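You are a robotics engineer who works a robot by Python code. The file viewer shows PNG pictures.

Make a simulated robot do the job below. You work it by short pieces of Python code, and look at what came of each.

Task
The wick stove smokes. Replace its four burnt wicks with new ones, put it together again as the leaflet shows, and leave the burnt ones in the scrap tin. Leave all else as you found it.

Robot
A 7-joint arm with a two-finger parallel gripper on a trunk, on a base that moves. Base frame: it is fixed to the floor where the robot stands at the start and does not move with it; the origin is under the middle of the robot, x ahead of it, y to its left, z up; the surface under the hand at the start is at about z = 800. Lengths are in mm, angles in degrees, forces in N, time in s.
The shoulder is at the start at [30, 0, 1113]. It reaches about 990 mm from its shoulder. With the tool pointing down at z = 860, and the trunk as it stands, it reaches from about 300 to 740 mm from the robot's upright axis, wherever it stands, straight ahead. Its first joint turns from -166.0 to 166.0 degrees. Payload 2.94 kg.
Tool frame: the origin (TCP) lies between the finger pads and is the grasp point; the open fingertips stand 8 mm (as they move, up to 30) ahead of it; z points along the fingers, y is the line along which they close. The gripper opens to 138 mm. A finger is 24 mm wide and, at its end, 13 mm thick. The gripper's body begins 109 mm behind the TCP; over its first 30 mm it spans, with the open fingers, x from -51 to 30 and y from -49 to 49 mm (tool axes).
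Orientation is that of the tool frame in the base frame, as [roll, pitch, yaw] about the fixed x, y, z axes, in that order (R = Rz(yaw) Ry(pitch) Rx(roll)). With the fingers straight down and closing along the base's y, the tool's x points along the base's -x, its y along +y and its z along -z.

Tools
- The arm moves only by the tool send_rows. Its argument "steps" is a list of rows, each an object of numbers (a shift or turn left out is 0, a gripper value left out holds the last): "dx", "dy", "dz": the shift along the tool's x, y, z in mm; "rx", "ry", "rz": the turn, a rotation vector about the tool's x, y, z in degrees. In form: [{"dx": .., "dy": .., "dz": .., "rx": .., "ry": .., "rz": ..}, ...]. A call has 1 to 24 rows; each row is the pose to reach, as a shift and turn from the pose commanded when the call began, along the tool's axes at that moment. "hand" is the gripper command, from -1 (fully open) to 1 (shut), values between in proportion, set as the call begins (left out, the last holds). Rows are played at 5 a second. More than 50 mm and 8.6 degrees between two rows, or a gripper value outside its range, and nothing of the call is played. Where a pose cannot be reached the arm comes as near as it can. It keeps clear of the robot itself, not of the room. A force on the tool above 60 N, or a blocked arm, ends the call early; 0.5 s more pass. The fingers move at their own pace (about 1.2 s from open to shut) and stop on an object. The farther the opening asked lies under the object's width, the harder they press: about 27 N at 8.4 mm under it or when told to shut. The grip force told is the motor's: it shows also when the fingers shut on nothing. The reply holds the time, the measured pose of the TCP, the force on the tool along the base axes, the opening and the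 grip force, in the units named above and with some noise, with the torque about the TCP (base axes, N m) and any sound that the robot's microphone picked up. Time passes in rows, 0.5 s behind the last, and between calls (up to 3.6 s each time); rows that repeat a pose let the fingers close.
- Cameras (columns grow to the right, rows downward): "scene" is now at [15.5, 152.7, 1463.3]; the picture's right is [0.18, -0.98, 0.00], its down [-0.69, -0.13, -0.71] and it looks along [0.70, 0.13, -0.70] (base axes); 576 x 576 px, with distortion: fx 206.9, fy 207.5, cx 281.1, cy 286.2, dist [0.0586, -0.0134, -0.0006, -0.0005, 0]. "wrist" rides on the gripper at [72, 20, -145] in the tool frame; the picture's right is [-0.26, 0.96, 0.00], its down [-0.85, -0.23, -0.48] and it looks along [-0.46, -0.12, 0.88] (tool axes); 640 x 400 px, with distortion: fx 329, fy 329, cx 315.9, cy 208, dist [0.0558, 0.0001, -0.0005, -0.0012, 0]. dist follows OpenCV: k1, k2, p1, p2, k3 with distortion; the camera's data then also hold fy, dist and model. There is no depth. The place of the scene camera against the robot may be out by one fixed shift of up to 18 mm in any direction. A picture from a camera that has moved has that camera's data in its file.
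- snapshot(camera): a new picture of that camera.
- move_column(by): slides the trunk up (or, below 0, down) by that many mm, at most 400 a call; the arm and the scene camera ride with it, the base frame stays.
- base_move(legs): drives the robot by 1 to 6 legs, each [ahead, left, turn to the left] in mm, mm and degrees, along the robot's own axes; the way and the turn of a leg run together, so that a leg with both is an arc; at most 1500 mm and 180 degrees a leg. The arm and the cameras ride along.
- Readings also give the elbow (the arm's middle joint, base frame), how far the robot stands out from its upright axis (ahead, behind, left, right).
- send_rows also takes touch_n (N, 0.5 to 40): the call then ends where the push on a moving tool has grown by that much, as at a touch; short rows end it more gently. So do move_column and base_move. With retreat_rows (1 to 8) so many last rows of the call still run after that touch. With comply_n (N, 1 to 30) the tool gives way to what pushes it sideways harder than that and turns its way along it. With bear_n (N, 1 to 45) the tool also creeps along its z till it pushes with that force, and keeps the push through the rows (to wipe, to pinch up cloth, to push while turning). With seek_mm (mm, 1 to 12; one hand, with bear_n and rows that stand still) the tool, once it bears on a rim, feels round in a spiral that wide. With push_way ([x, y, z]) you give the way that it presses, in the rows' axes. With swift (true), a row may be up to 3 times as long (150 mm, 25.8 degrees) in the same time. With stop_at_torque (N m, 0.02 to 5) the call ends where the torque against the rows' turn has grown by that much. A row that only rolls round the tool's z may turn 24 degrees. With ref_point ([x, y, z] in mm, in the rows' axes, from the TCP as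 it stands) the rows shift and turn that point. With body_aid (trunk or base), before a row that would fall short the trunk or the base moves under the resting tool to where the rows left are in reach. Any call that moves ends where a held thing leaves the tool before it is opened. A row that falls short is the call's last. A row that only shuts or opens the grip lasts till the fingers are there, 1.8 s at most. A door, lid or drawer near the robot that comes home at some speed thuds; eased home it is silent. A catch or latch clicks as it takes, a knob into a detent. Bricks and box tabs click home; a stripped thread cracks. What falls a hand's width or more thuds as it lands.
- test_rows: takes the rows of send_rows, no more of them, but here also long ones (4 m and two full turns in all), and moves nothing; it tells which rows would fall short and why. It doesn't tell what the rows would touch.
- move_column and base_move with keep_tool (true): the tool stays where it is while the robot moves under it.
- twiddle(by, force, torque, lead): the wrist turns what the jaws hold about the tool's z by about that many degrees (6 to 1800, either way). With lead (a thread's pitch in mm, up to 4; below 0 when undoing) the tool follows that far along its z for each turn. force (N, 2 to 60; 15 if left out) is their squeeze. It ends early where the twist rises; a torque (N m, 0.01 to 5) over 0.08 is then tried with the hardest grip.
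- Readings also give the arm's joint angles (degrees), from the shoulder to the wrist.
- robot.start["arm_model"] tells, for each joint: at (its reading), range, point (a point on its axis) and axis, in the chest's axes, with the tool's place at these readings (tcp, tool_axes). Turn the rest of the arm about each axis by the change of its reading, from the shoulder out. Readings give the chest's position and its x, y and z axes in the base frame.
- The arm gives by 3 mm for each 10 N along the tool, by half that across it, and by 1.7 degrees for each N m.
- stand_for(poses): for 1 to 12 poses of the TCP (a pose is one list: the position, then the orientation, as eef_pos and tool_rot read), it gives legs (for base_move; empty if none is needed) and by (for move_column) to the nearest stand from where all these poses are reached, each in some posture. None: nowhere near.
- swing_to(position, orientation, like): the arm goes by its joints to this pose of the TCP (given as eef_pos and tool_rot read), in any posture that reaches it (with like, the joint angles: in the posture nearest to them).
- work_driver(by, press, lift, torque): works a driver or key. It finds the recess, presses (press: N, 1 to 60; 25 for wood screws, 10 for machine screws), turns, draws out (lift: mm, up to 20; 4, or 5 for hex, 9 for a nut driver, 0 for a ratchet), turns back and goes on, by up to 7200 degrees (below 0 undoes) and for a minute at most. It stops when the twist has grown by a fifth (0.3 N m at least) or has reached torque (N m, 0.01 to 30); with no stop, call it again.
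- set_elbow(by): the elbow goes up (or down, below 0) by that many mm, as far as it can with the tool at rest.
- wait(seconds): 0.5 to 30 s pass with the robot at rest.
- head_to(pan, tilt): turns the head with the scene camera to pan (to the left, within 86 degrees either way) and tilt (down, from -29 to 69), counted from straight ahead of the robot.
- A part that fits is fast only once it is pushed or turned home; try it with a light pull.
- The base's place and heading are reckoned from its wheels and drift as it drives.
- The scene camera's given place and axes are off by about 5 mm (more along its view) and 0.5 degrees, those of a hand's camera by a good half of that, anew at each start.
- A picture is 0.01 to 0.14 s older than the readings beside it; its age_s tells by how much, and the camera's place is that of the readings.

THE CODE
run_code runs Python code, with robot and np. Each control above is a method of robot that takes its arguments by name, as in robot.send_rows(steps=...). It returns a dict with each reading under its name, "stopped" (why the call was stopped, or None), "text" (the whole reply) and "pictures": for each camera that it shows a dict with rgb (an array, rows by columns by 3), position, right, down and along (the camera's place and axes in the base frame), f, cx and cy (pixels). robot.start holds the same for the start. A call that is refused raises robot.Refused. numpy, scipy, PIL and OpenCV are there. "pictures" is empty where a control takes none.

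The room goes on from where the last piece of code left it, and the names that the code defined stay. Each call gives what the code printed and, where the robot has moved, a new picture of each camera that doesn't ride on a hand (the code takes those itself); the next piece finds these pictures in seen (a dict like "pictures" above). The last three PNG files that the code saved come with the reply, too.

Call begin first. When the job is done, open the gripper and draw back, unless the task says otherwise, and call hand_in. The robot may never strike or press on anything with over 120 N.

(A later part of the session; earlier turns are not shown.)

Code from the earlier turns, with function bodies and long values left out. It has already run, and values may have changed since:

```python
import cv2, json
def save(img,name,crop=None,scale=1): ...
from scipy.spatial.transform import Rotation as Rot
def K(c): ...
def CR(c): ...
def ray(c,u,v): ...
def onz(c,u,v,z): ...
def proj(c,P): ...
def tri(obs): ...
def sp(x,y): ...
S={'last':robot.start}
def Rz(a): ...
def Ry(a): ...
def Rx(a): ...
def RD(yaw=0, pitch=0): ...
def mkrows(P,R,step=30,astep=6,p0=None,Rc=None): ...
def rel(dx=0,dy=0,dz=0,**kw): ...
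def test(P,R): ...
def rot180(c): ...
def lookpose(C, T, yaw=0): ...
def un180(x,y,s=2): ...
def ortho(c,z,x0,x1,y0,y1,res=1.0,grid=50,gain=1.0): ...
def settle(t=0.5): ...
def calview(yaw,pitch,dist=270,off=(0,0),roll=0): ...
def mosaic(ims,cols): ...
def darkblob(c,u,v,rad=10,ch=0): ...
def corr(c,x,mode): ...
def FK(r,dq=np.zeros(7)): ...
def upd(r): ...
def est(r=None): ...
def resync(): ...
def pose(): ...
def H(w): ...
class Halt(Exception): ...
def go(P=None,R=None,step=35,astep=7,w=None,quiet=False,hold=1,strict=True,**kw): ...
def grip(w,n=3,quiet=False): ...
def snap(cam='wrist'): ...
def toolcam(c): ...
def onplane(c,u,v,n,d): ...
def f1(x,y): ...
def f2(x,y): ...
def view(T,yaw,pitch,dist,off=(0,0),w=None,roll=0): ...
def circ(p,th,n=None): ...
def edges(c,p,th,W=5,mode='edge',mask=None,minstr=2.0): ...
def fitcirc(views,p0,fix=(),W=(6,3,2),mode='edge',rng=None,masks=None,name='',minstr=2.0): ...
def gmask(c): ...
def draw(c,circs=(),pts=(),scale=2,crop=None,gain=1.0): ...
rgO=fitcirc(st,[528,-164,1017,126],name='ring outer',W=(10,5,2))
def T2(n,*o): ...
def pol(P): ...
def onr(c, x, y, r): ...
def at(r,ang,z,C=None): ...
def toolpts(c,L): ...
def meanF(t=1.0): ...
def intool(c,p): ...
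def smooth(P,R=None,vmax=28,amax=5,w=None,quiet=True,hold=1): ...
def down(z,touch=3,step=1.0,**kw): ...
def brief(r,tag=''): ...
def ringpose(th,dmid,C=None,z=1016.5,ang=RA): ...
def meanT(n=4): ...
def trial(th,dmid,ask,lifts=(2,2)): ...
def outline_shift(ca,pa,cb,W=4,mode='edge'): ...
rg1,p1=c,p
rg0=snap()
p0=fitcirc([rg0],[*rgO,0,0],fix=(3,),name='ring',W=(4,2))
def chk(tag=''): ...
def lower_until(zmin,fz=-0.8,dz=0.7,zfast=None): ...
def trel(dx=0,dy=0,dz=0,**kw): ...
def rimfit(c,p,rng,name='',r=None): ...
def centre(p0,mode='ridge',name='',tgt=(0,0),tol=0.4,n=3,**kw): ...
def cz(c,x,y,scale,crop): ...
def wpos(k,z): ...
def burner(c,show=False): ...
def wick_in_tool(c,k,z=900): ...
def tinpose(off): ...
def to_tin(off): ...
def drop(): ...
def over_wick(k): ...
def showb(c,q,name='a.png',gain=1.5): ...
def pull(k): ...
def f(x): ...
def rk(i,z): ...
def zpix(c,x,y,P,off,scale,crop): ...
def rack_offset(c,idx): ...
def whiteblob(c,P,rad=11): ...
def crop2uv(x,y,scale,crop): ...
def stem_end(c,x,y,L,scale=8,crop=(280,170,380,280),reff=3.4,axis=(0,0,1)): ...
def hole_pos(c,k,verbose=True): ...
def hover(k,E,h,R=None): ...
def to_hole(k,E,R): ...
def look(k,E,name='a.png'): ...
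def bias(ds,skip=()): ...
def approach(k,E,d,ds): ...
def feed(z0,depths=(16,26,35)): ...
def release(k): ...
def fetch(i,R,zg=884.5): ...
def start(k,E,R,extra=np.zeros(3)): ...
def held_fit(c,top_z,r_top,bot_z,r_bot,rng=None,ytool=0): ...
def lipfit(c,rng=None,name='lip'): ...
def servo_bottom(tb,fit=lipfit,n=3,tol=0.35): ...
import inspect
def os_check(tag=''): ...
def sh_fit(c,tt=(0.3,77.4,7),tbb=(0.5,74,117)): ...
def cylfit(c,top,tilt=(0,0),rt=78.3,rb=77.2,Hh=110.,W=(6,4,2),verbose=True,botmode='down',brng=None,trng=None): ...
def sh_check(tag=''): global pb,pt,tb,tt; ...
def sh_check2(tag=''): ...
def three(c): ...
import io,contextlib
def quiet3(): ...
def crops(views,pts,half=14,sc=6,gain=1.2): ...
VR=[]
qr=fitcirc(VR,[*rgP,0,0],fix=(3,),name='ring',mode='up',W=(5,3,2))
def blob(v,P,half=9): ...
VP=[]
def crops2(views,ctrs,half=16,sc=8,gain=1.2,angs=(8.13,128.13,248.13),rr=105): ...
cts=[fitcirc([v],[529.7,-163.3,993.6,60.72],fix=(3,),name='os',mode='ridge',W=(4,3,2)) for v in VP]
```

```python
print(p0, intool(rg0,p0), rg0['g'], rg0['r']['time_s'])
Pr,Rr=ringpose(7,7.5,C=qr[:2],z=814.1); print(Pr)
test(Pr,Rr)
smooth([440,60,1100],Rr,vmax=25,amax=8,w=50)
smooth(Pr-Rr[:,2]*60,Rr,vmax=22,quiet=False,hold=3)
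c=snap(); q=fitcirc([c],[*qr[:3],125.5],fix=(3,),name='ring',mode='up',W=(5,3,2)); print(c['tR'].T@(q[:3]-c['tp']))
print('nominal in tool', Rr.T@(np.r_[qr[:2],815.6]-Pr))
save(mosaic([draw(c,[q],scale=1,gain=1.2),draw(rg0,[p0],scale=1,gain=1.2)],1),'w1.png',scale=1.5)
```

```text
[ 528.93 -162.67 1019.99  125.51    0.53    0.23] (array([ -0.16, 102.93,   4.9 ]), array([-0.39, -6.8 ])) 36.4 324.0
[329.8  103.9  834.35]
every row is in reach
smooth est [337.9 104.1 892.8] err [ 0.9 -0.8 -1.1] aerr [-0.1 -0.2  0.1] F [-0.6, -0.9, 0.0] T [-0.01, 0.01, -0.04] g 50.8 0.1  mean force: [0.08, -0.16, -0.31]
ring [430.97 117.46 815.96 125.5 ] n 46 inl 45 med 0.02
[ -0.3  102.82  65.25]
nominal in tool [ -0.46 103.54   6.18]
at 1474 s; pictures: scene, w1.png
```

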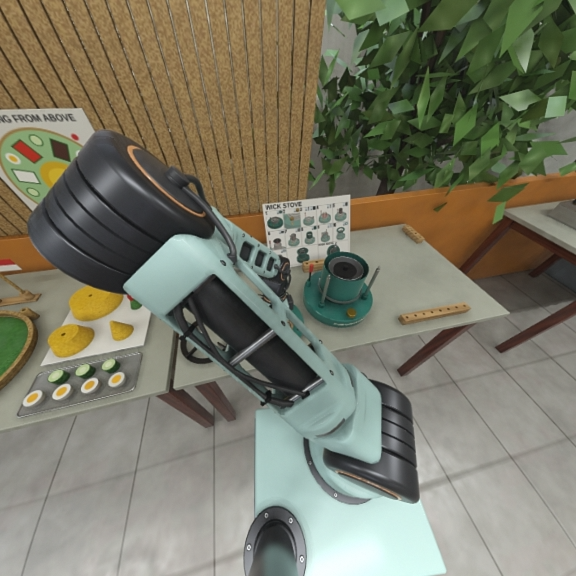

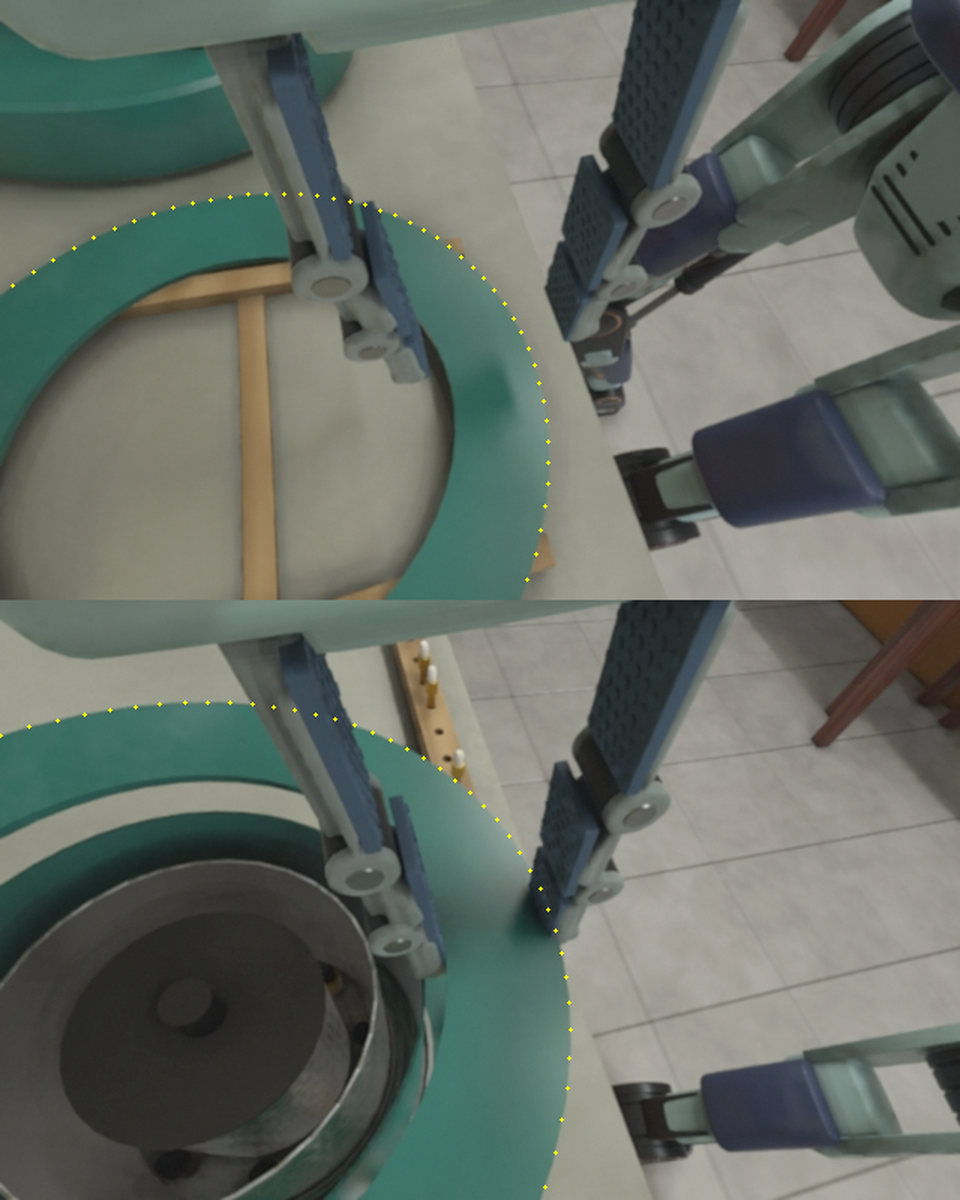

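```python
smooth(Pr-Rr[:,2]*20,Rr,vmax=8,quiet=False,hold=2)
def ringtool(c,P0):
    q=fitcirc([c],[*P0,125.5],fix=(3,),name='ring',mode='up',W=(5,3,2)); t=c['tR'].T@(q[:3]-c['tp']); print('  in tool',t); return q,t
c=snap(); q,t=ringtool(c,qr[:3])
r=go(Pr,Rr,step=1.5,touch_n=2.5,hold=2)
c=snap(); q,t=ringtool(c,qr[:3])
save(mosaic([draw(c,[q],scale=1,gain=1.2),draw(rg0,[p0],scale=1,gain=1.2)],1),'w1.png',scale=1.5)
```

```text
smooth est [331.9 103.4 853.5] err [-0.4 -0.9 -0.7] aerr [-0.1 -0.2  0.2] F [0.3, 0.6, 0.2] T [0.01, 0.01, -0.01] g 50.8 0.0  mean force: [-0.22, 0.14, 0.18]
ring [430.54 117.63 815.62 125.5 ] n 38 inl 36 med 0.19
  in tool [ -0.32 103.78  25.57]
go est [330.7 103.8 834.1] err [ 0.9 -0.1 -0.2] aerr [-0.1 -0.2  0.1] F [0.8, -0.2, 0.5] T [0.01, 0.0, -0.01] g 50.8 0.1  mean force: [-0.08, 0.58, -0.28]
ring [430.84 117.29 815.63 125.5 ] n 28 inl 26 med 0.23
  in tool [ -1.2  102.53   6.29]
at 1479 s; pictures: scene, w1.png
```

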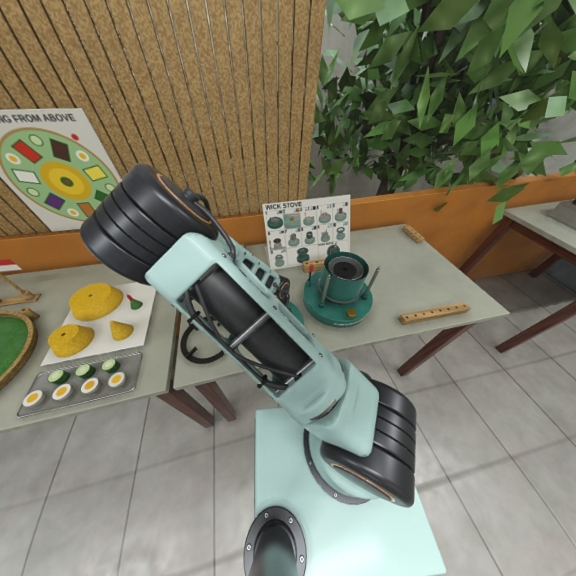

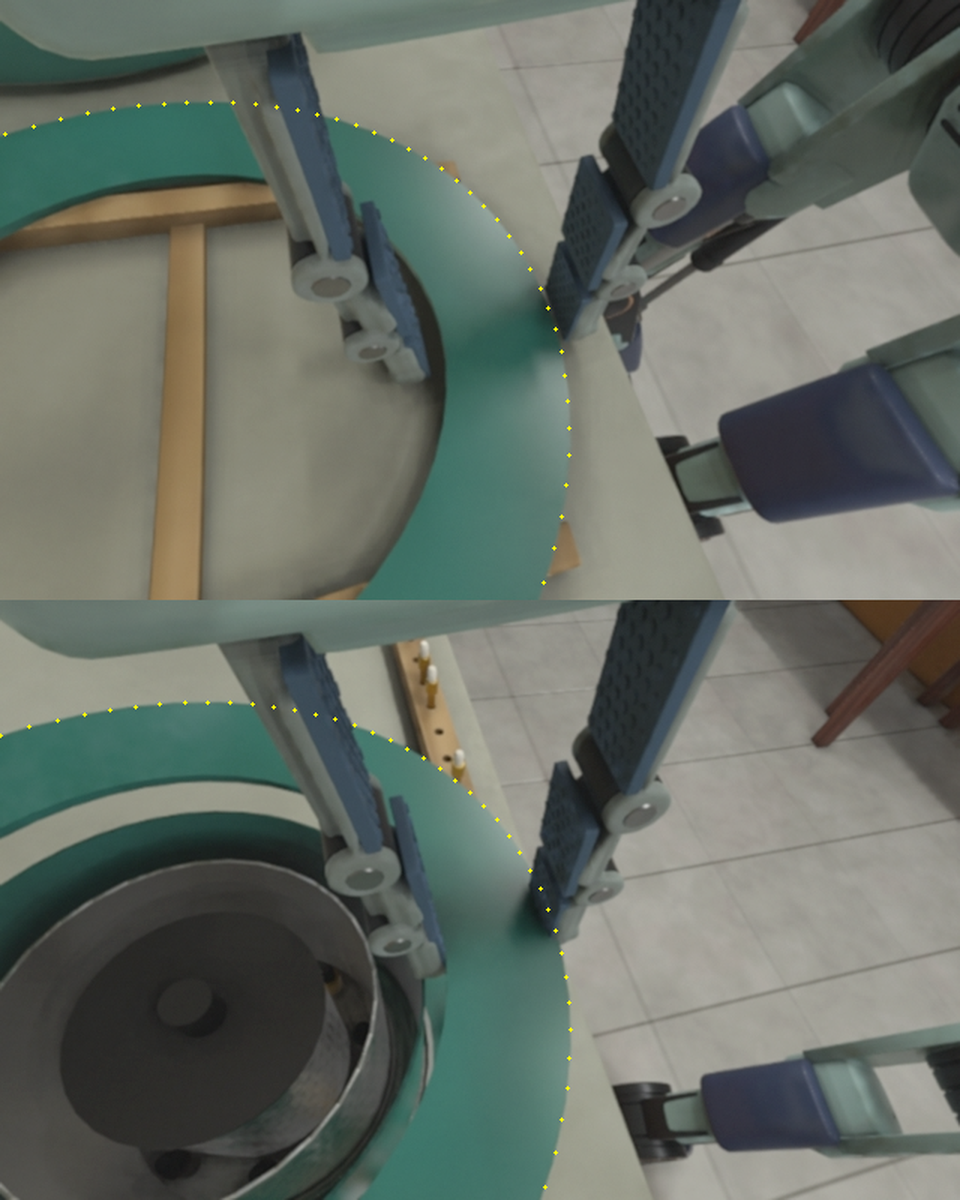

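```python
rgA,pA=rg0,p0.copy()
trel(-0.8,-0.2,0.6,step=1,quiet=True,hold=2); brief(S['last'])
c=snap(); q,t=ringtool(c,qr[:3])
d=outline_shift(rgA,pA,c,W=8); print(np.round(d[::3],1).tolist())
```

```text
est [330.2 102.5 833.9] err [ 0.6 -0.6  0.1] aerr [ 0.  -0.1  0.1] F [0.2, 0.0, 0.8] T [0.01, 0.0, -0.01] g 50.8 0.0  mean force: [-0.4, 0.1, -0.04]
ring [430.23 117.12 815.42 125.5 ] n 27 inl 27 med 0.19
  in tool [ -0.05 102.7    6.35]
[[150.0, 0.0], [159.0, 0.3], [168.0, 0.0], [177.0, -0.3], [198.0, -0.2], [207.0, -0.5], [216.0, -0.3], [225.0, -1.0], [234.0, -0.8], [243.0, -0.7], [270.0, -1.0], [279.0, -1.0], [288.0, -1.3], [297.0, -1.0]]
at 1480 s; pictures: scene
```

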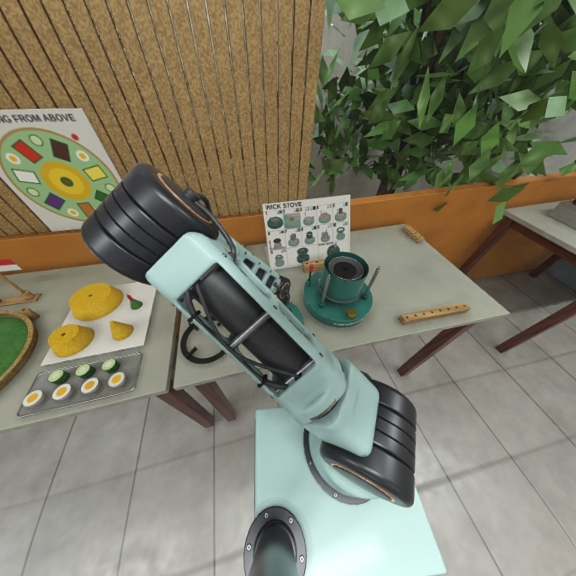

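```python
grip(43,3)
r=trel(0,0,1.0,step=0.5,touch_n=2,hold=2); print(meanT(2))
c=snap(); q,t=ringtool(c,qr[:3]); cpre=c; qpre=q.copy()
d=outline_shift(rgA,pA,c,W=8); print(np.round(d[::3],1).tolist())
```

```text
grip est [330.2 102.5 833.9] err [ 0.6 -0.6  0.1] aerr [ 0.  -0.1  0.1] F [0.2, -0.6, 0.3] T [0.0, 0.0, 0.03] g 43.3 0.0  mean force: [0.02, -0.16, -0.03]
go est [329.  101.5 833.2] err [-0.5 -1.6  0.4] aerr [ 0.  -0.1  0.1] F [0.5, 0.3, 0.9] T [0.02, 0.03, -0.01] g 43.3 0.0  mean force: [0.08, -0.14, -0.21]
(array([-0.2 , -0.05,  0.  ]), array([-0.04,  0.01, -0.01]))
ring [430.05 117.47 815.49 125.5 ] n 25 inl 23 med 0.04
  in tool [  0.52 103.69   5.17]
[[150.0, -0.7], [159.0, -0.8], [168.0, -1.8], [177.0, -1.5], [189.0, -5.7], [201.0, -1.5], [210.0, -1.0], [219.0, -1.5], [228.0, -1.2], [237.0, -1.0], [249.0, 3.5], [273.0, 0.0], [282.0, 0.0], [291.0, 0.0], [300.0, 0.2]]
at 1483 s; pictures: scene
```

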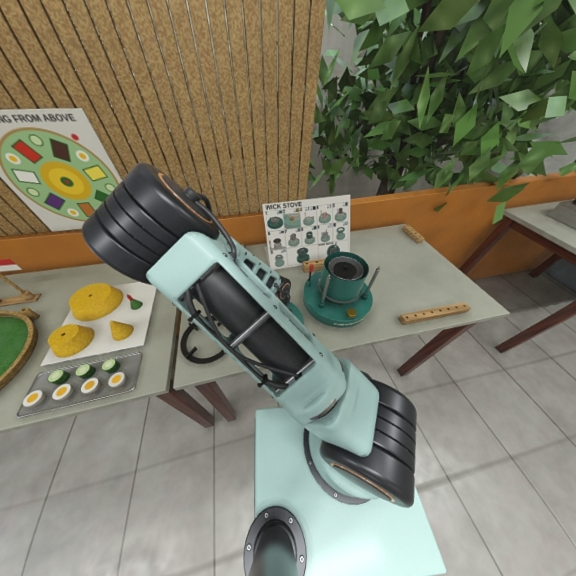

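```python
trel(0.4,0.5,0,step=1,quiet=True,hold=2)
c=snap(); q,t=ringtool(c,qr[:3]); cpre=c; qpre=q.copy()
grip(34,3); grip(0,4); print(meanT(2))
c=snap(); q,t=ringtool(c,qr[:3]); print('ring moved',q[:3]-qpre[:3],'tool',c['tp']-cpre['tp'], np.degrees(np.arctan2(c['tR'][1,1],c['tR'][0,1])))
d=outline_shift(rgA,pA,c,W=8); print(np.round(d[::3],1).tolist())
rg0=c; p0=np.r_[q,0,0]; Rgrip=c['tR'].copy(); Pgrip=pose()[0]
smooth(Pgrip+[0,0,3],vmax=0.7); c=chk('+3')
save(mosaic([draw(c,[],scale=1,gain=1.2),draw(rgA,[],scale=1,gain=1.2)],1),'w1.png',scale=1.5)
```

```text
ring [430.9  117.31 815.19 125.5 ] n 29 inl 27 med 0.2
  in tool [ -0.44 102.45   5.46]
grip est [331.  102.4 832.8] err [ 1.  -1.1  0. ] aerr [ 0.  -0.2  0. ] F [-0.5, -0.6, -0.3] T [-0.01, -0.06, 0.05] g 36.6 4.9  mean force: [-0.28, 0.03, 0.16]
grip est [331.  102.5 832.8] err [ 1.  -1.   0.1] aerr [ 0.  -0.2  0.1] F [-1.3, 0.8, 0.3] T [-0.14, -0.2, 0.1] g 36.6 25.4  mean force: [-0.02, 0.13, 0.34]
(array([-0.75,  0.2 ,  0.3 ]), array([0.04, 0.01, 0.06]))
ring [430.81 116.93 815.27 125.5 ] n 27 inl 25 med 0.05
  in tool [ -0.26 102.53   5.28]
ring moved [-0.09 -0.38  0.08] tool [-0.17 -0.54 -0.08] 8.482394775345005
[[150.0, 0.5], [159.0, 1.0], [168.0, 1.0], [177.0, 0.8], [189.0, -4.5], [201.0, 0.7], [210.0, 1.0], [219.0, 0.0], [228.0, 0.3], [237.0, 0.5], [249.0, -0.2], [267.0, 0.2], [276.0, 1.0], [285.0, 0.7], [294.0, 0.5]]
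+3 1490.1 [330.5 102.9 835.9] [-0.7 -0.1 -2.7] [-0.1   0.29  0.  ] 36.6 25.1 [0. 0. 0.]
at 1490 s; pictures: scene, w1.png
```

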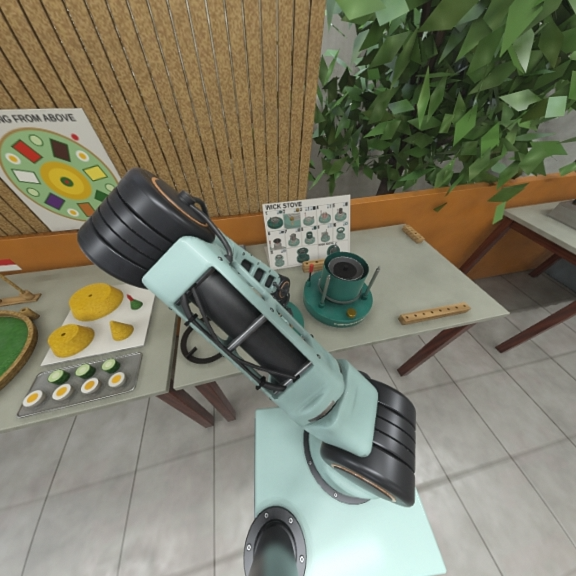

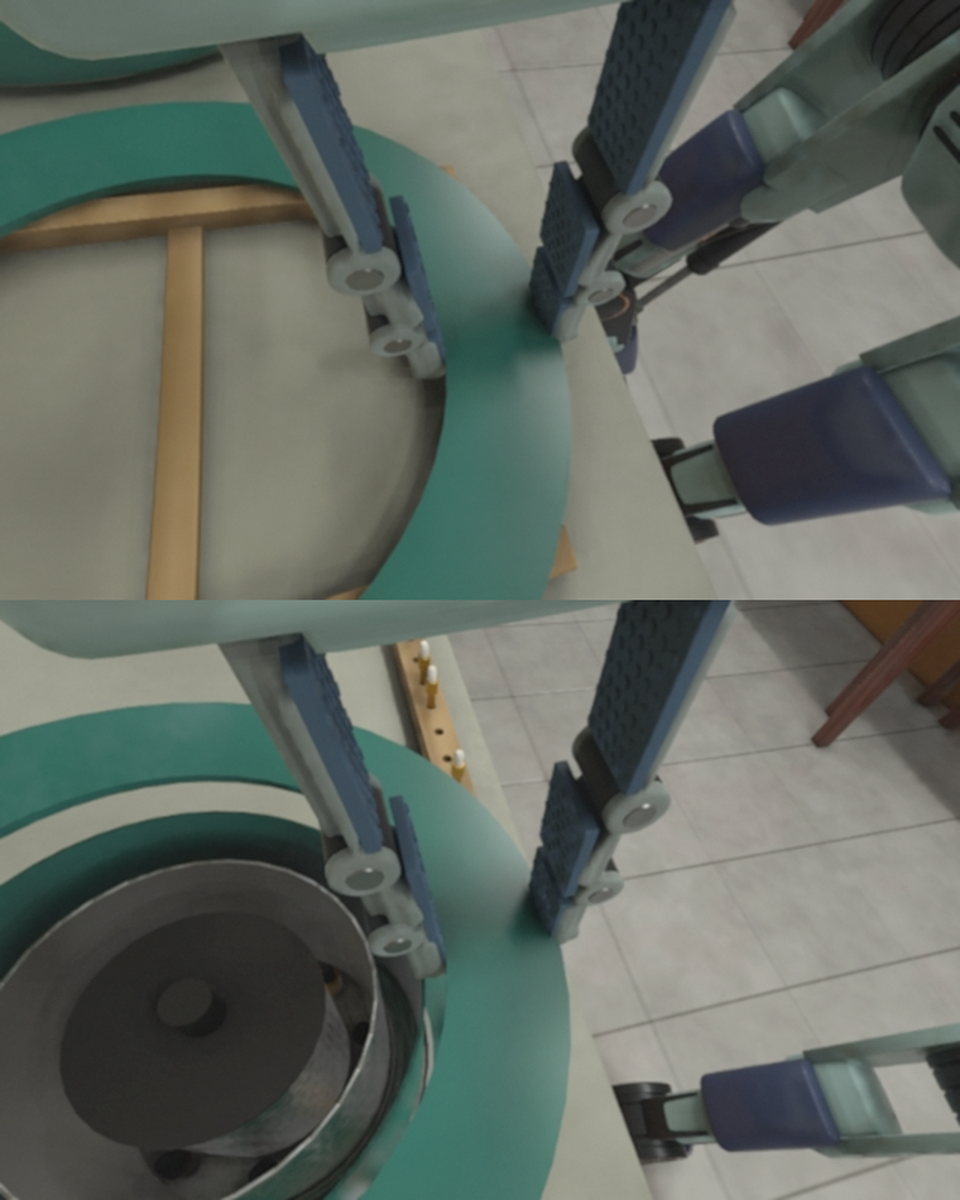

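```python
for dz,v in ((8,1.5),(20,3),(45,6)):
    smooth(Pgrip+[0,0,dz],vmax=v); c=chk('+%d'%dz)
save(draw(c,[],scale=2,gain=1.2),'w1.png')
```

```text
+8 1492.1 [330.5 103.2 842. ] [ 1.2  0.1 -2.6] [-0.06  0.29 -0.03] 36.6 25.1 [0.   0.   0.75]
+20 1494.6 [330.2 102.2 852.9] [-0.3 -0.5 -3.1] [-0.04  0.29 -0.01] 36.6 25.2 [0.   0.   0.25]
+45 1497.3 [330.1 102.4 877.3] [ 0.6  0.6 -2.9] [-0.04  0.29  0.  ] 36.6 25.1 [0.   0.   0.25]
at 1497 s; pictures: scene, w1.png
```

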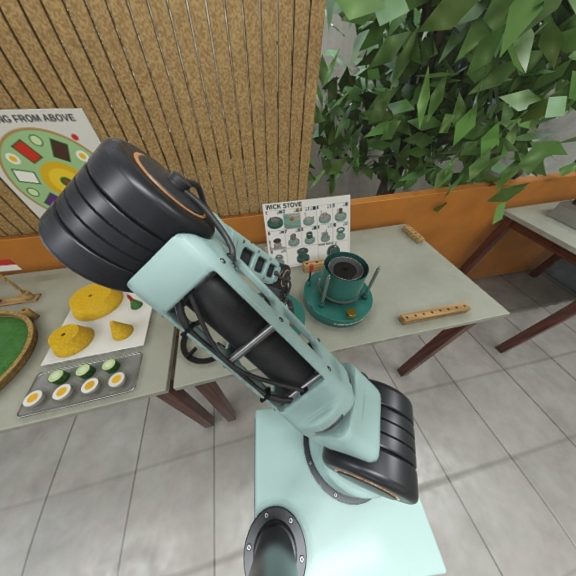

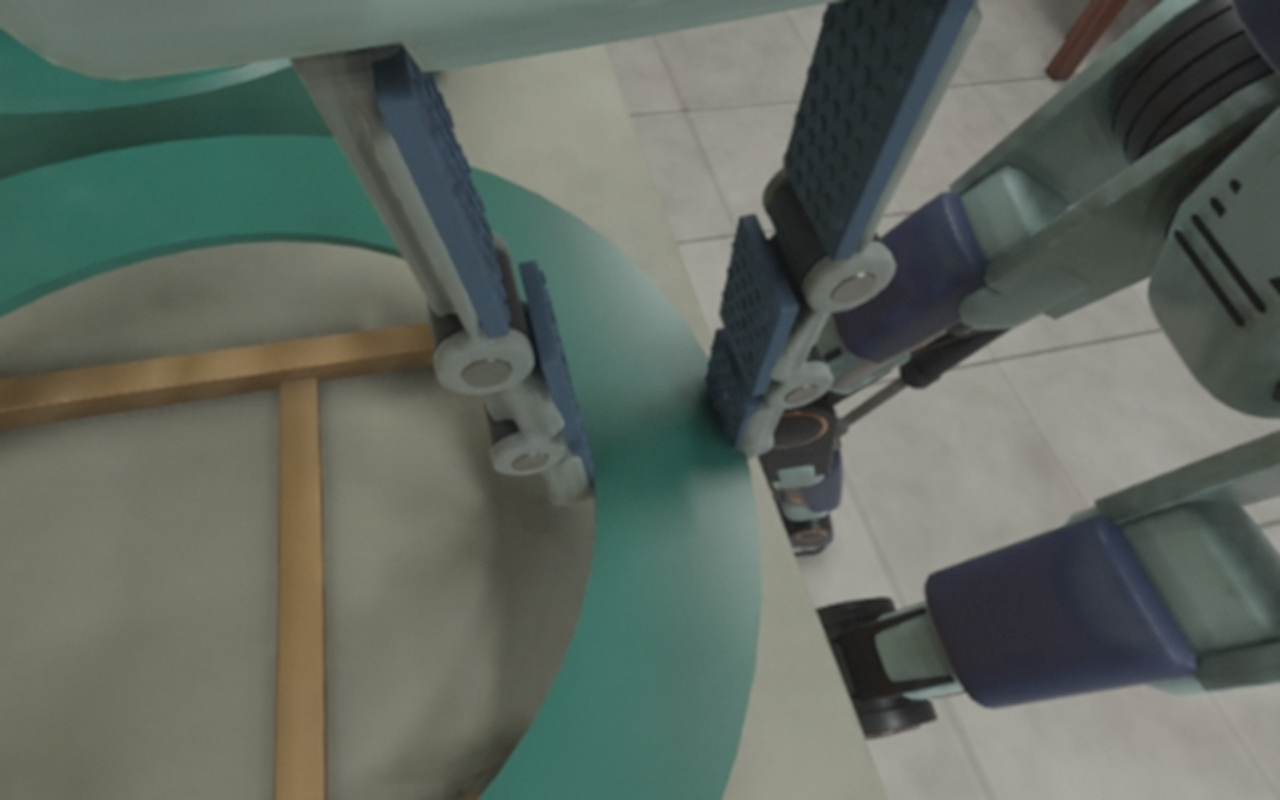

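```python
test([Pgrip[0],Pgrip[1],1068],Rr)
for z in (940,1005,1068):
    smooth([Pgrip[0],Pgrip[1],z],vmax=7); c=chk(str(z))
test([428.4,-177.4,1068],Rr)
save(draw(c,[],scale=1,gain=1.2),'w1.png')
```

```text
every row is in reach
940 1500.9 [331.  102.5 939.5] [ 0.2  0.1 -3. ] [-0.06  0.29  0.02] 36.6 25.1 [0.   0.   0.12]
1005 1504.5 [ 330.1  103.2 1004.5] [-1.  -0.7 -3.7] [-0.03  0.31  0.01] 36.6 25.1 [ 0.   -0.12  0.  ]
1068 1508.1 [ 330.8  103.7 1068.1] [-0.4  0.1 -3.6] [-0.06  0.3   0.02] 36.6 25.4 [ 0.   -0.25  0.  ]
every row is in reach
at 1508 s; pictures: scene, w1.png
```

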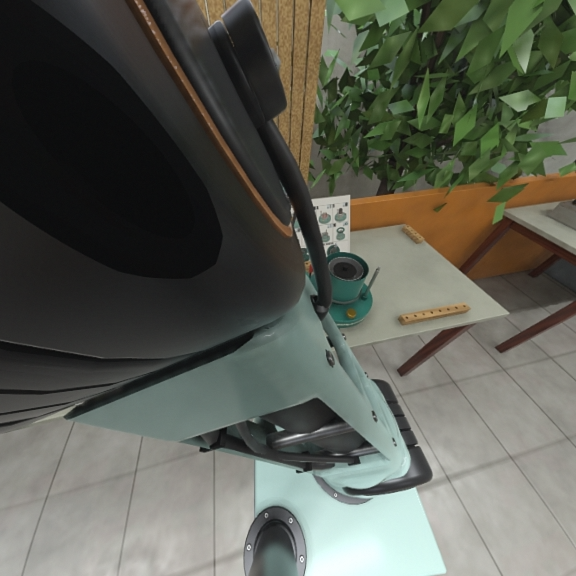

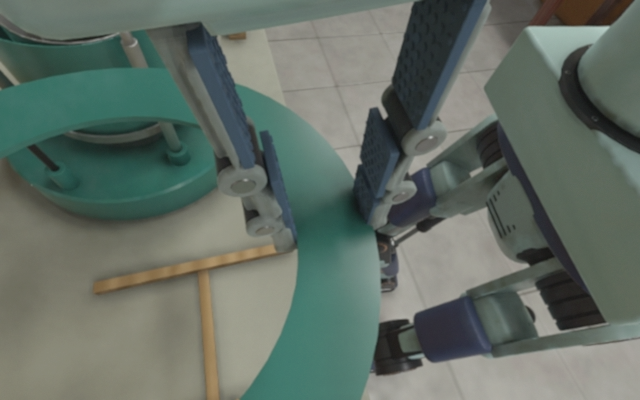

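```python
Pa=pose()[0]; Pb=np.array([428.0,-177.4,1068])
for f in (0.25,0.5,0.75,1.0):
    smooth(Pa+(Pb-Pa)*f,vmax=7); c=chk(str(f))
def rg_check(tag=''):
    c=snap()
    with contextlib.redirect_stdout(io.StringIO()):
        qo=fitcirc([c],[529.8,-162.8,993.8,60.72],fix=(3,),name='os',mode='ridge',W=(5,3,2))
    T=c['tp']+c['tR']@trg
    yaw=np.degrees(np.arctan2(c['tR'][1,1],c['tR'][0,1]))
    tilt=Rot.from_matrix(c['tR']@Rgrip.T).as_rotvec(degrees=True)
    print(tag,'os',np.round(qo[:3],2),'os-ring',qo[:3]-T+[0,0,24.2],'rot since grip',tilt,'cmd',pose()[0]); return c,qo,T
trg=np.array([-0.26,102.53,5.28])
c,qo,T=rg_check()
save(draw(c,[qo],pts=[at(105,a_,T[2],T[:2]) for a_ in (8.13,128.13,248.13)],scale=2,gain=1.2),'w1.png')
```

```text
0.25 1512.3 [ 355.4   34.2 1068.3] [ 0.   1.3 -2.7] [-0.04  0.27 -0.02] 36.6 24.7 [ 0.12 -0.25  0.  ]
0.5 1516.3 [ 379.2  -36.9 1068.6] [ 0.5  0.  -3.5] [-0.06  0.3  -0.02] 36.6 25.2 [ 0.   -0.25  2.5 ]
0.75 1520.3 [ 403.7 -107.3 1068.9] [-0.7  0.  -2.3] [-0.02  0.27  0.05] 36.6 25.5 [ 0.   -0.12 -0.75]
1.0 1524.4 [ 428.4 -177.3 1068.8] [ 0.2  0.3 -3.5] [-0.06  0.3   0.03] 36.6 25.3 [ 0.   -0.25 -0.75]
 os [ 529.25 -163.99  993.65] os-ring [  0.89  -1.28 -33.45] rot since grip [-0.26  0.12 -0.16] cmd [ 428.  -177.4 1068. ]
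at 1524 s; pictures: scene, w1.png
```

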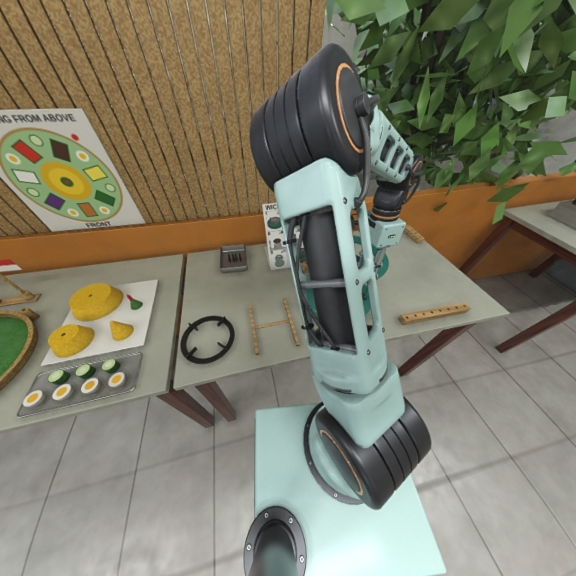

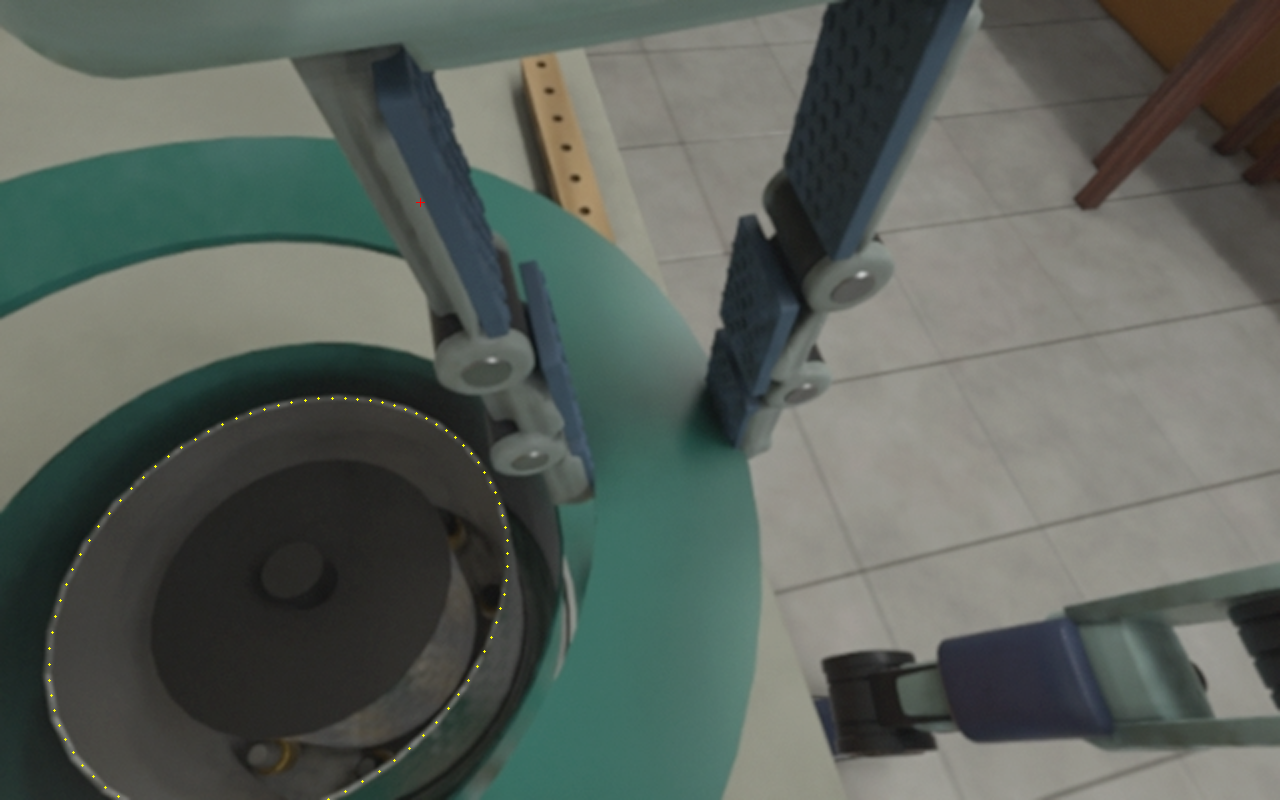

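```python
def rel3(c,zr):
    with contextlib.redirect_stdout(io.StringIO()):
        qo=fitcirc([c],[529.8,-162.8,993.8,60.72],fix=(3,),name='os',mode='ridge',W=(5,3,2))
        qc=fitcirc([c],[*qo[:2],qo[2]-8.7,41.95],fix=(3,),mode='up',W=(4,3,2),minstr=1)
        qg=fitcirc([c],[*(c['tp']+c['tR']@trg),125.5],fix=(3,),mode='up',W=(4,3,2))
    print('os',qo[:3],'cap-os',qc[:3]-qo[:3],'ringfit-os',qg[:3]-qo[:3],'ring in tool',c['tR'].T@(qg[:3]-c['tp']),'yaw',np.degrees(np.arctan2(c['tR'][1,1],c['tR'][0,1])))
rel3(rgA,1020); rel3(rg1,1020); rel3(c,1050)
smooth(pose()[0]+[0.7,-1.0,-14],vmax=2.5); chk('near')
c,qo,T=rg_check(); rel3(c,0)
```

```text
os [ 529.37 -163.21  994.08] cap-os [ 0.14 -0.03 -8.3 ] ringfit-os [-1.03  0.37 24.73] ring in tool [ -0.25 102.47   6.14] yaw 8.320839156105798
os [ 529.94 -163.07  993.43] cap-os [ 0.21 -0.11 -8.49] ringfit-os [-1.51 -0.7  27.05] ring in tool [ -0.78 100.71   3.15] yaw 8.381516868193184
os [ 529.25 -163.99  993.65] cap-os [-0.24  0.71 -8.68] ringfit-os [-1.22  0.85 57.3 ] ring in tool [ -0.63 102.19   5.67] yaw 8.293696943577526
near 1527.0 [ 429.4 -179.8 1054.8] [ 0.2  0.8 -2.9] [-0.06  0.34  0.01] 36.6 25.2 [ 0.   -0.25 -0.87]
 os [ 529.32 -165.07  993.68] os-ring [  0.     0.35 -19.16] rot since grip [-0.29  0.12 -0.15] cmd [ 428.7 -178.4 1054. ]
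os [ 529.32 -165.07  993.68] cap-os [-0.23  0.71 -8.67] ringfit-os [-0.35 -0.89 42.99] ring in tool [ -0.73 102.16   5.7 ] yaw 8.29944897175087
at 1527 s; pictures: scene
```

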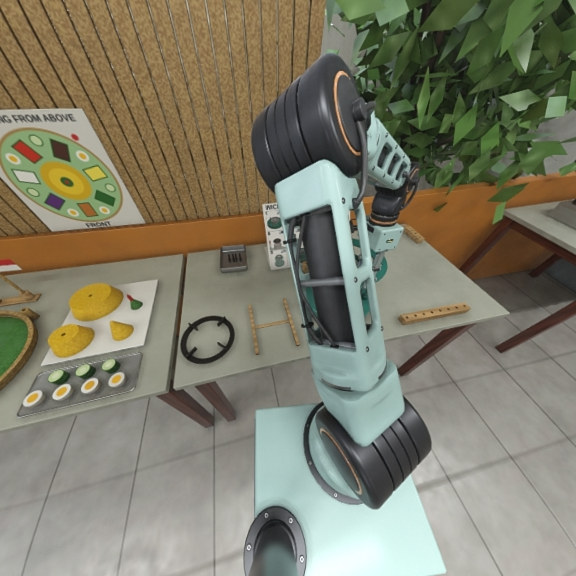

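```python
smooth(pose()[0]+[0,0.7,-2],vmax=1); c=chk('a'); rel3(c,0)
for i in range(4):
    smooth(pose()[0]+[0,0,-1.5],vmax=1); c=chk('d%d'%i); rel3(c,0)
    if meanT(1)[0][2]>-1.5: break
```

```text
a 1528.6 [ 428.8 -178.5 1052.7] [ 0.8  0.8 -3. ] [-0.06  0.28 -0.02] 36.6 25.0 [ 0.   -0.12 -0.87]
os [ 528.91 -164.55  993.77] cap-os [-0.24  0.72 -8.62] ringfit-os [-0.27  0.32 40.86] ring in tool [ -0.57 102.2    5.63] yaw 8.285834739605017
d0 1530.0 [ 430.1 -178.5 1051.2] [-0.2  0.4 -3.1] [-0.04  0.29 -0.03] 36.6 25.3 [ 0.   -0.25 -0.87]
os [ 529.05 -164.3   993.61] cap-os [-0.23  0.75 -8.52] ringfit-os [ 0.64  0.04 39.32] ring in tool [ -0.76 102.13   5.79] yaw 8.278607711662238
d1 1531.9 [ 429.1 -178.  1049.9] [ 0.   0.  -2.4] [-0.04  0.26  0.01] 36.6 25.2 [ 0.   -0.25 -1.  ]
os [ 529.43 -164.36  993.11] cap-os [-0.26  0.75 -8.45] ringfit-os [-0.35  0.25 38.34] ring in tool [ -0.63 102.19   5.72] yaw 8.299046829052413
d2 1533.8 [ 429.8 -178.1 1048. ] [-0.3 -0.3 -2.9] [-0.07  0.32  0.02] 36.6 25.5 [ 0.   -0.12 -1.  ]
os [ 529.09 -164.45  993.52] cap-os [-0.2   0.81 -8.46] ringfit-os [ 0.56  0.05 36.11] ring in tool [ -0.73 102.12   5.84] yaw 8.322155261901818
d3 1535.7 [ 428.9 -178.1 1047. ] [ 0.5  0.1 -3. ] [-0.06  0.27 -0.02] 36.6 25.8 [ 0.   -0.25 -1.  ]
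os [ 529.24 -164.5   993.82] cap-os [-0.23  0.75 -8.53] ringfit-os [-0.48  0.08 35.02] ring in tool [ -0.74 102.08   5.88] yaw 8.27961259201854
at 1536 s; pictures: scene
```

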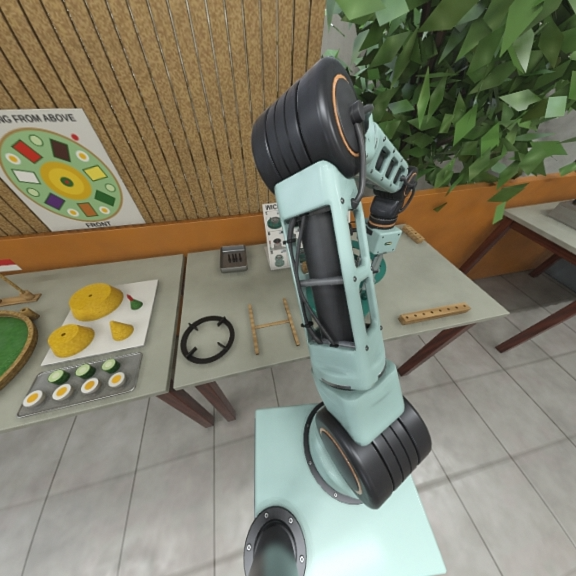

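```python
for i in range(9):
    smooth(pose()[0]+[-0.03,0.02,-1.5 if i<6 else -1.0],vmax=1); c=chk('d%d'%i); rel3(c,0)
    F,T=meanT(2); print('    ',F,T)
    if F[2]>-1.0 or T[1]<0.1: break
save(draw(c,[],scale=2,gain=1.2),'w1.png')
```

```text
d0 1537.6 [ 428.7 -178.7 1045.9] [-0.3  0.8 -3. ] [-0.07  0.3   0.04] 36.6 25.0 [ 0.   -0.12 -1.  ]
os [ 529.2  -164.78  994.13] cap-os [-0.31  0.79 -8.36] ringfit-os [-0.56  0.03 33.92] ring in tool [ -0.73 102.15   5.86] yaw 8.294206133677537
     [ 0.15  0.1  -2.7 ] [-0.03  0.3   0.03]
d1 1540.0 [ 428.7 -178.3 1043.8] [ 0.   0.6 -3.2] [-0.07  0.29  0.01] 36.6 25.1 [ 0.   -0.25 -1.  ]
os [ 528.78 -164.35  993.33] cap-os [-0.24  0.78 -8.4 ] ringfit-os [-0.61 -0.07 31.79] ring in tool [ -0.77 102.09   5.98] yaw 8.304006719188004
     [ 0.2   0.2  -3.45] [-0.04  0.28  0.01]
d2 1542.4 [ 429.  -178.  1042.9] [ 0.4  0.5 -3.4] [-0.08  0.29  0.05] 36.6 25.6 [ 0.   -0.25 -1.  ]
os [ 529.16 -164.17  994.38] cap-os [-0.3   0.79 -8.36] ringfit-os [-0.68  0.19 30.24] ring in tool [ -0.77 102.07   5.97] yaw 8.302734672261439
     [-0.25 -0.5  -2.55] [-0.07  0.28  0.01]
d3 1544.8 [ 428.5 -178.5 1041.1] [ 0.5  0.1 -3.6] [-0.07  0.29  0.01] 36.6 25.5 [ 0.   -0.25 -1.  ]
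os [ 529.22 -165.1   994.2 ] cap-os [-0.19  0.77 -8.46] ringfit-os [-0.72  0.24 28.71] ring in tool [ -0.75 102.06   5.97] yaw 8.301571445001237
     [ 0.1 -0.4 -3.6] [-0.04  0.3   0.01]
d4 1547.2 [ 428.9 -178.9 1039.6] [ 0.6 -0.4 -2.7] [-0.05  0.27  0.02] 36.6 25.5 [ 0.   -0.25 -1.  ]
os [ 529.37 -165.04  993.46] cap-os [-0.24  0.81 -8.38] ringfit-os [-0.81  0.15 27.62] ring in tool [ -0.82 102.05   6.04] yaw 8.27117221041112
     [-0.15 -0.1  -3.05] [-0.06  0.29 -0.01]
d5 1549.6 [ 428.9 -178.2 1038.4] [ 0.6 -0.3 -2.4] [-0.05  0.33  0.  ] 36.6 25.2 [ 0.   -0.25 -1.  ]
os [ 529.29 -164.86  993.18] cap-os [-0.28  0.81 -8.34] ringfit-os [-0.9   0.14 26.55] ring in tool [ -0.8  102.04   6.07] yaw 8.299683727069363
     [ 0.05  0.4  -2.9 ] [-0.04  0.29 -0.01]
d6 1552.0 [ 428.9 -177.8 1036.8] [-0.7 -0.9 -1.8] [-0.01  0.13 -0.02] 36.6 25.6 [ 0.   -0.25 -1.12]
os [ 528.89 -164.81  993.78] cap-os [-0.3   0.86 -8.31] ringfit-os [ 0.57  1.24 25.55] ring in tool [ -0.38 102.45   5.71] yaw 8.326790640933268
     [ 0.1  -0.25 -1.9 ] [-0.02  0.12 -0.11]
d7 1554.5 [ 429.5 -178.2 1036.8] [-1.  -0.7 -1.7] [ 0.03 -0.08 -0.1 ] 36.6 25.4 [ 0.   -0.25 -1.  ]
os [ 529.22 -164.96  994.07] cap-os [-0.32  0.74 -8.52] ringfit-os [ 0.66  1.08 25.32] ring in tool [ -0.4  102.46   5.64] yaw 8.36737537342559
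     [ 0.35 -0.8  -0.35] [ 0.01 -0.08 -0.07]
at 1556 s; pictures: scene, w1.png
```

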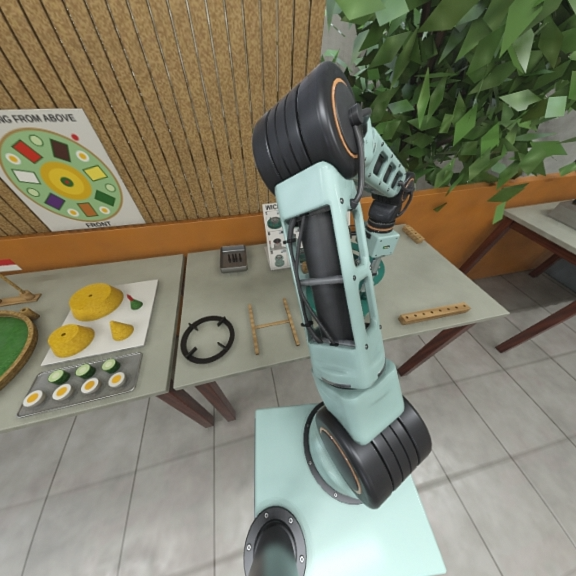

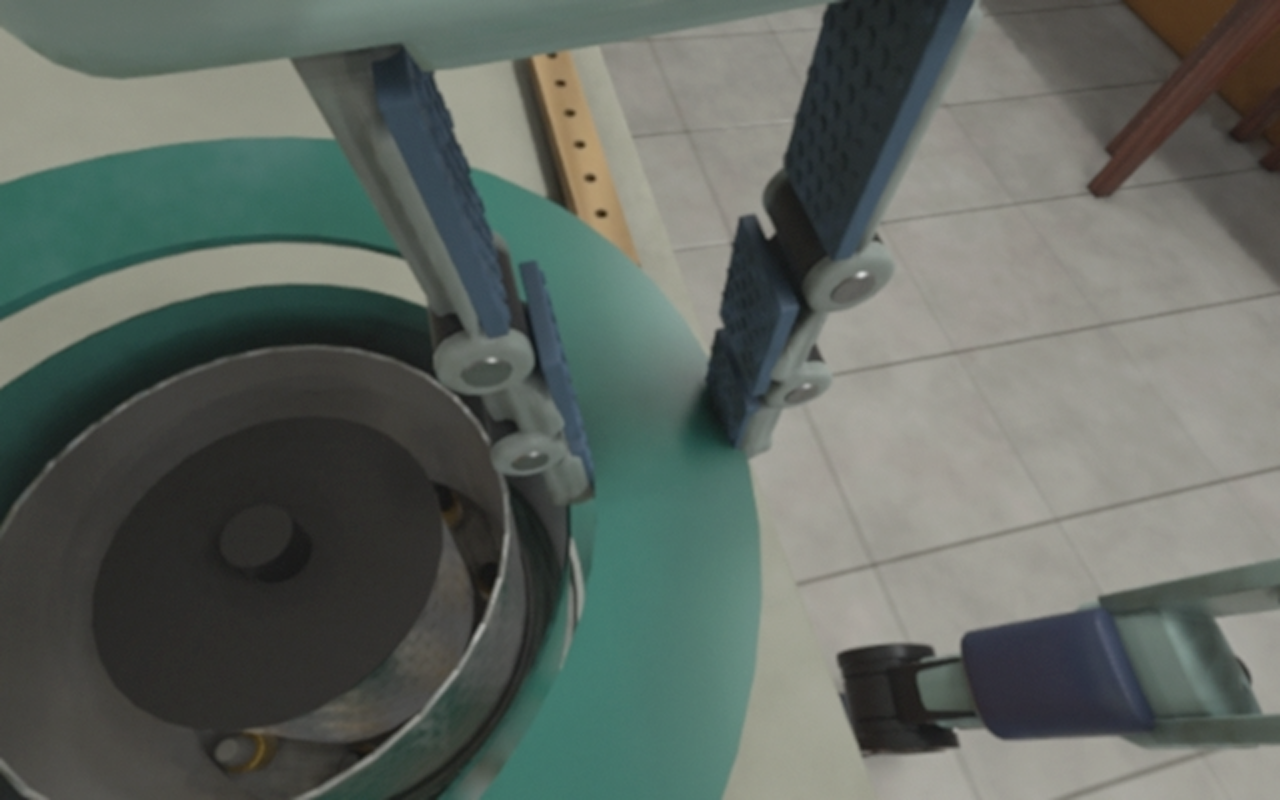

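```python
rel(dz=0.6,step=1,quiet=True,hold=1)
grip(38,3); grip(43,3)
p,R=pose(); smooth(p-R[:,2]*3,vmax=1,quiet=False)
grip(48,3)
smooth(p-R[:,2]*25,vmax=3,quiet=False)
smooth([440,-175,1110],vmax=12,quiet=False)
VT=[]
for P_,R_ in [((520,-150,1150),RD(-81.8,0)),((500,-162,1150),RD(8.1,0))]:
    smooth(P_,R_,vmax=22,amax=8,w=138,hold=3); VT.append(snap())
for v in VT:
    q=fitcirc([v],[*rgO,0,0],fix=(3,),name='ring',mode='up',W=(4,3,2)); qo=fitcirc([v],[529.8,-162.8,993.8,60.72],fix=(3,),name='os',mode='ridge',W=(4,3,2)); print(q[:3]-qo[:3])
save(mosaic([draw(v,[],scale=2,gain=1.2) for v in VT],1),'w1.png',scale=0.75)
```

```text
grip est [ 429.7 -178.4 1036.9] err [ 1.3 -0.9  1.3] aerr [-0.3  0.1  0.1] F [0.5, -0.2, 0.7] T [0.04, -0.01, 0.02] g 38.4 0.0  mean force: [-0.32, -0.11, 0.0]
grip est [ 429.5 -177.9 1036.7] err [ 1.  -0.3  1.1] aerr [-0.4  0.   0.1] F [-0.4, 0.1, 0.7] T [-0.01, 0.0, 0.0] g 42.2 0.1  mean force: [0.2, 0.05, 0.63]
smooth est [ 429.2 -177.9 1039.8] err [ 0.4 -0.4  1.2] aerr [-0.3  0.2  0. ] F [-0.1, 0.3, 0.8] T [-0.02, -0.01, -0.05] g 42.2 0.0  
grip est [ 428.8 -177.8 1039.9] err [ 0.  -0.4  1.3] aerr [-0.3  0.2  0. ] F [-0.3, -0.1, 0.6] T [-0.03, 0.01, 0.01] g 47.0 0.0  mean force: [0.06, 0.02, 0.06]
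smooth est [ 432.7 -176.8 1061.2] err [1.2 0.3 0.8] aerr [-0.3  0.1  0.1] F [-1.4, 0.4, -0.1] T [0.01, -0.03, -0.03] g 47.0 0.1  
smooth est [ 441.9 -174.3 1110.2] err [1.9 0.7 0.2] aerr [-0.4  0.2  0. ] F [0.2, 0.1, 0.3] T [0.0, 0.04, 0.01] g 47.0 0.1  
ring [ 530.58 -161.89 1018.72  125.51    0.48    0.02] n 65 inl 64 med 0.04
os [ 529.85 -162.7   993.65   60.72] n 120 inl 120 med 0.03
[ 0.74  0.81 25.07]
ring [ 530.29 -161.6  1018.44  125.51   -0.09    0.19] n 84 inl 84 med 0.01
os [ 529.35 -163.    993.37   60.72] n 120 inl 120 med 0.03
[ 0.94  1.4  25.08]
at 1571 s; pictures: scene, w1.png
```

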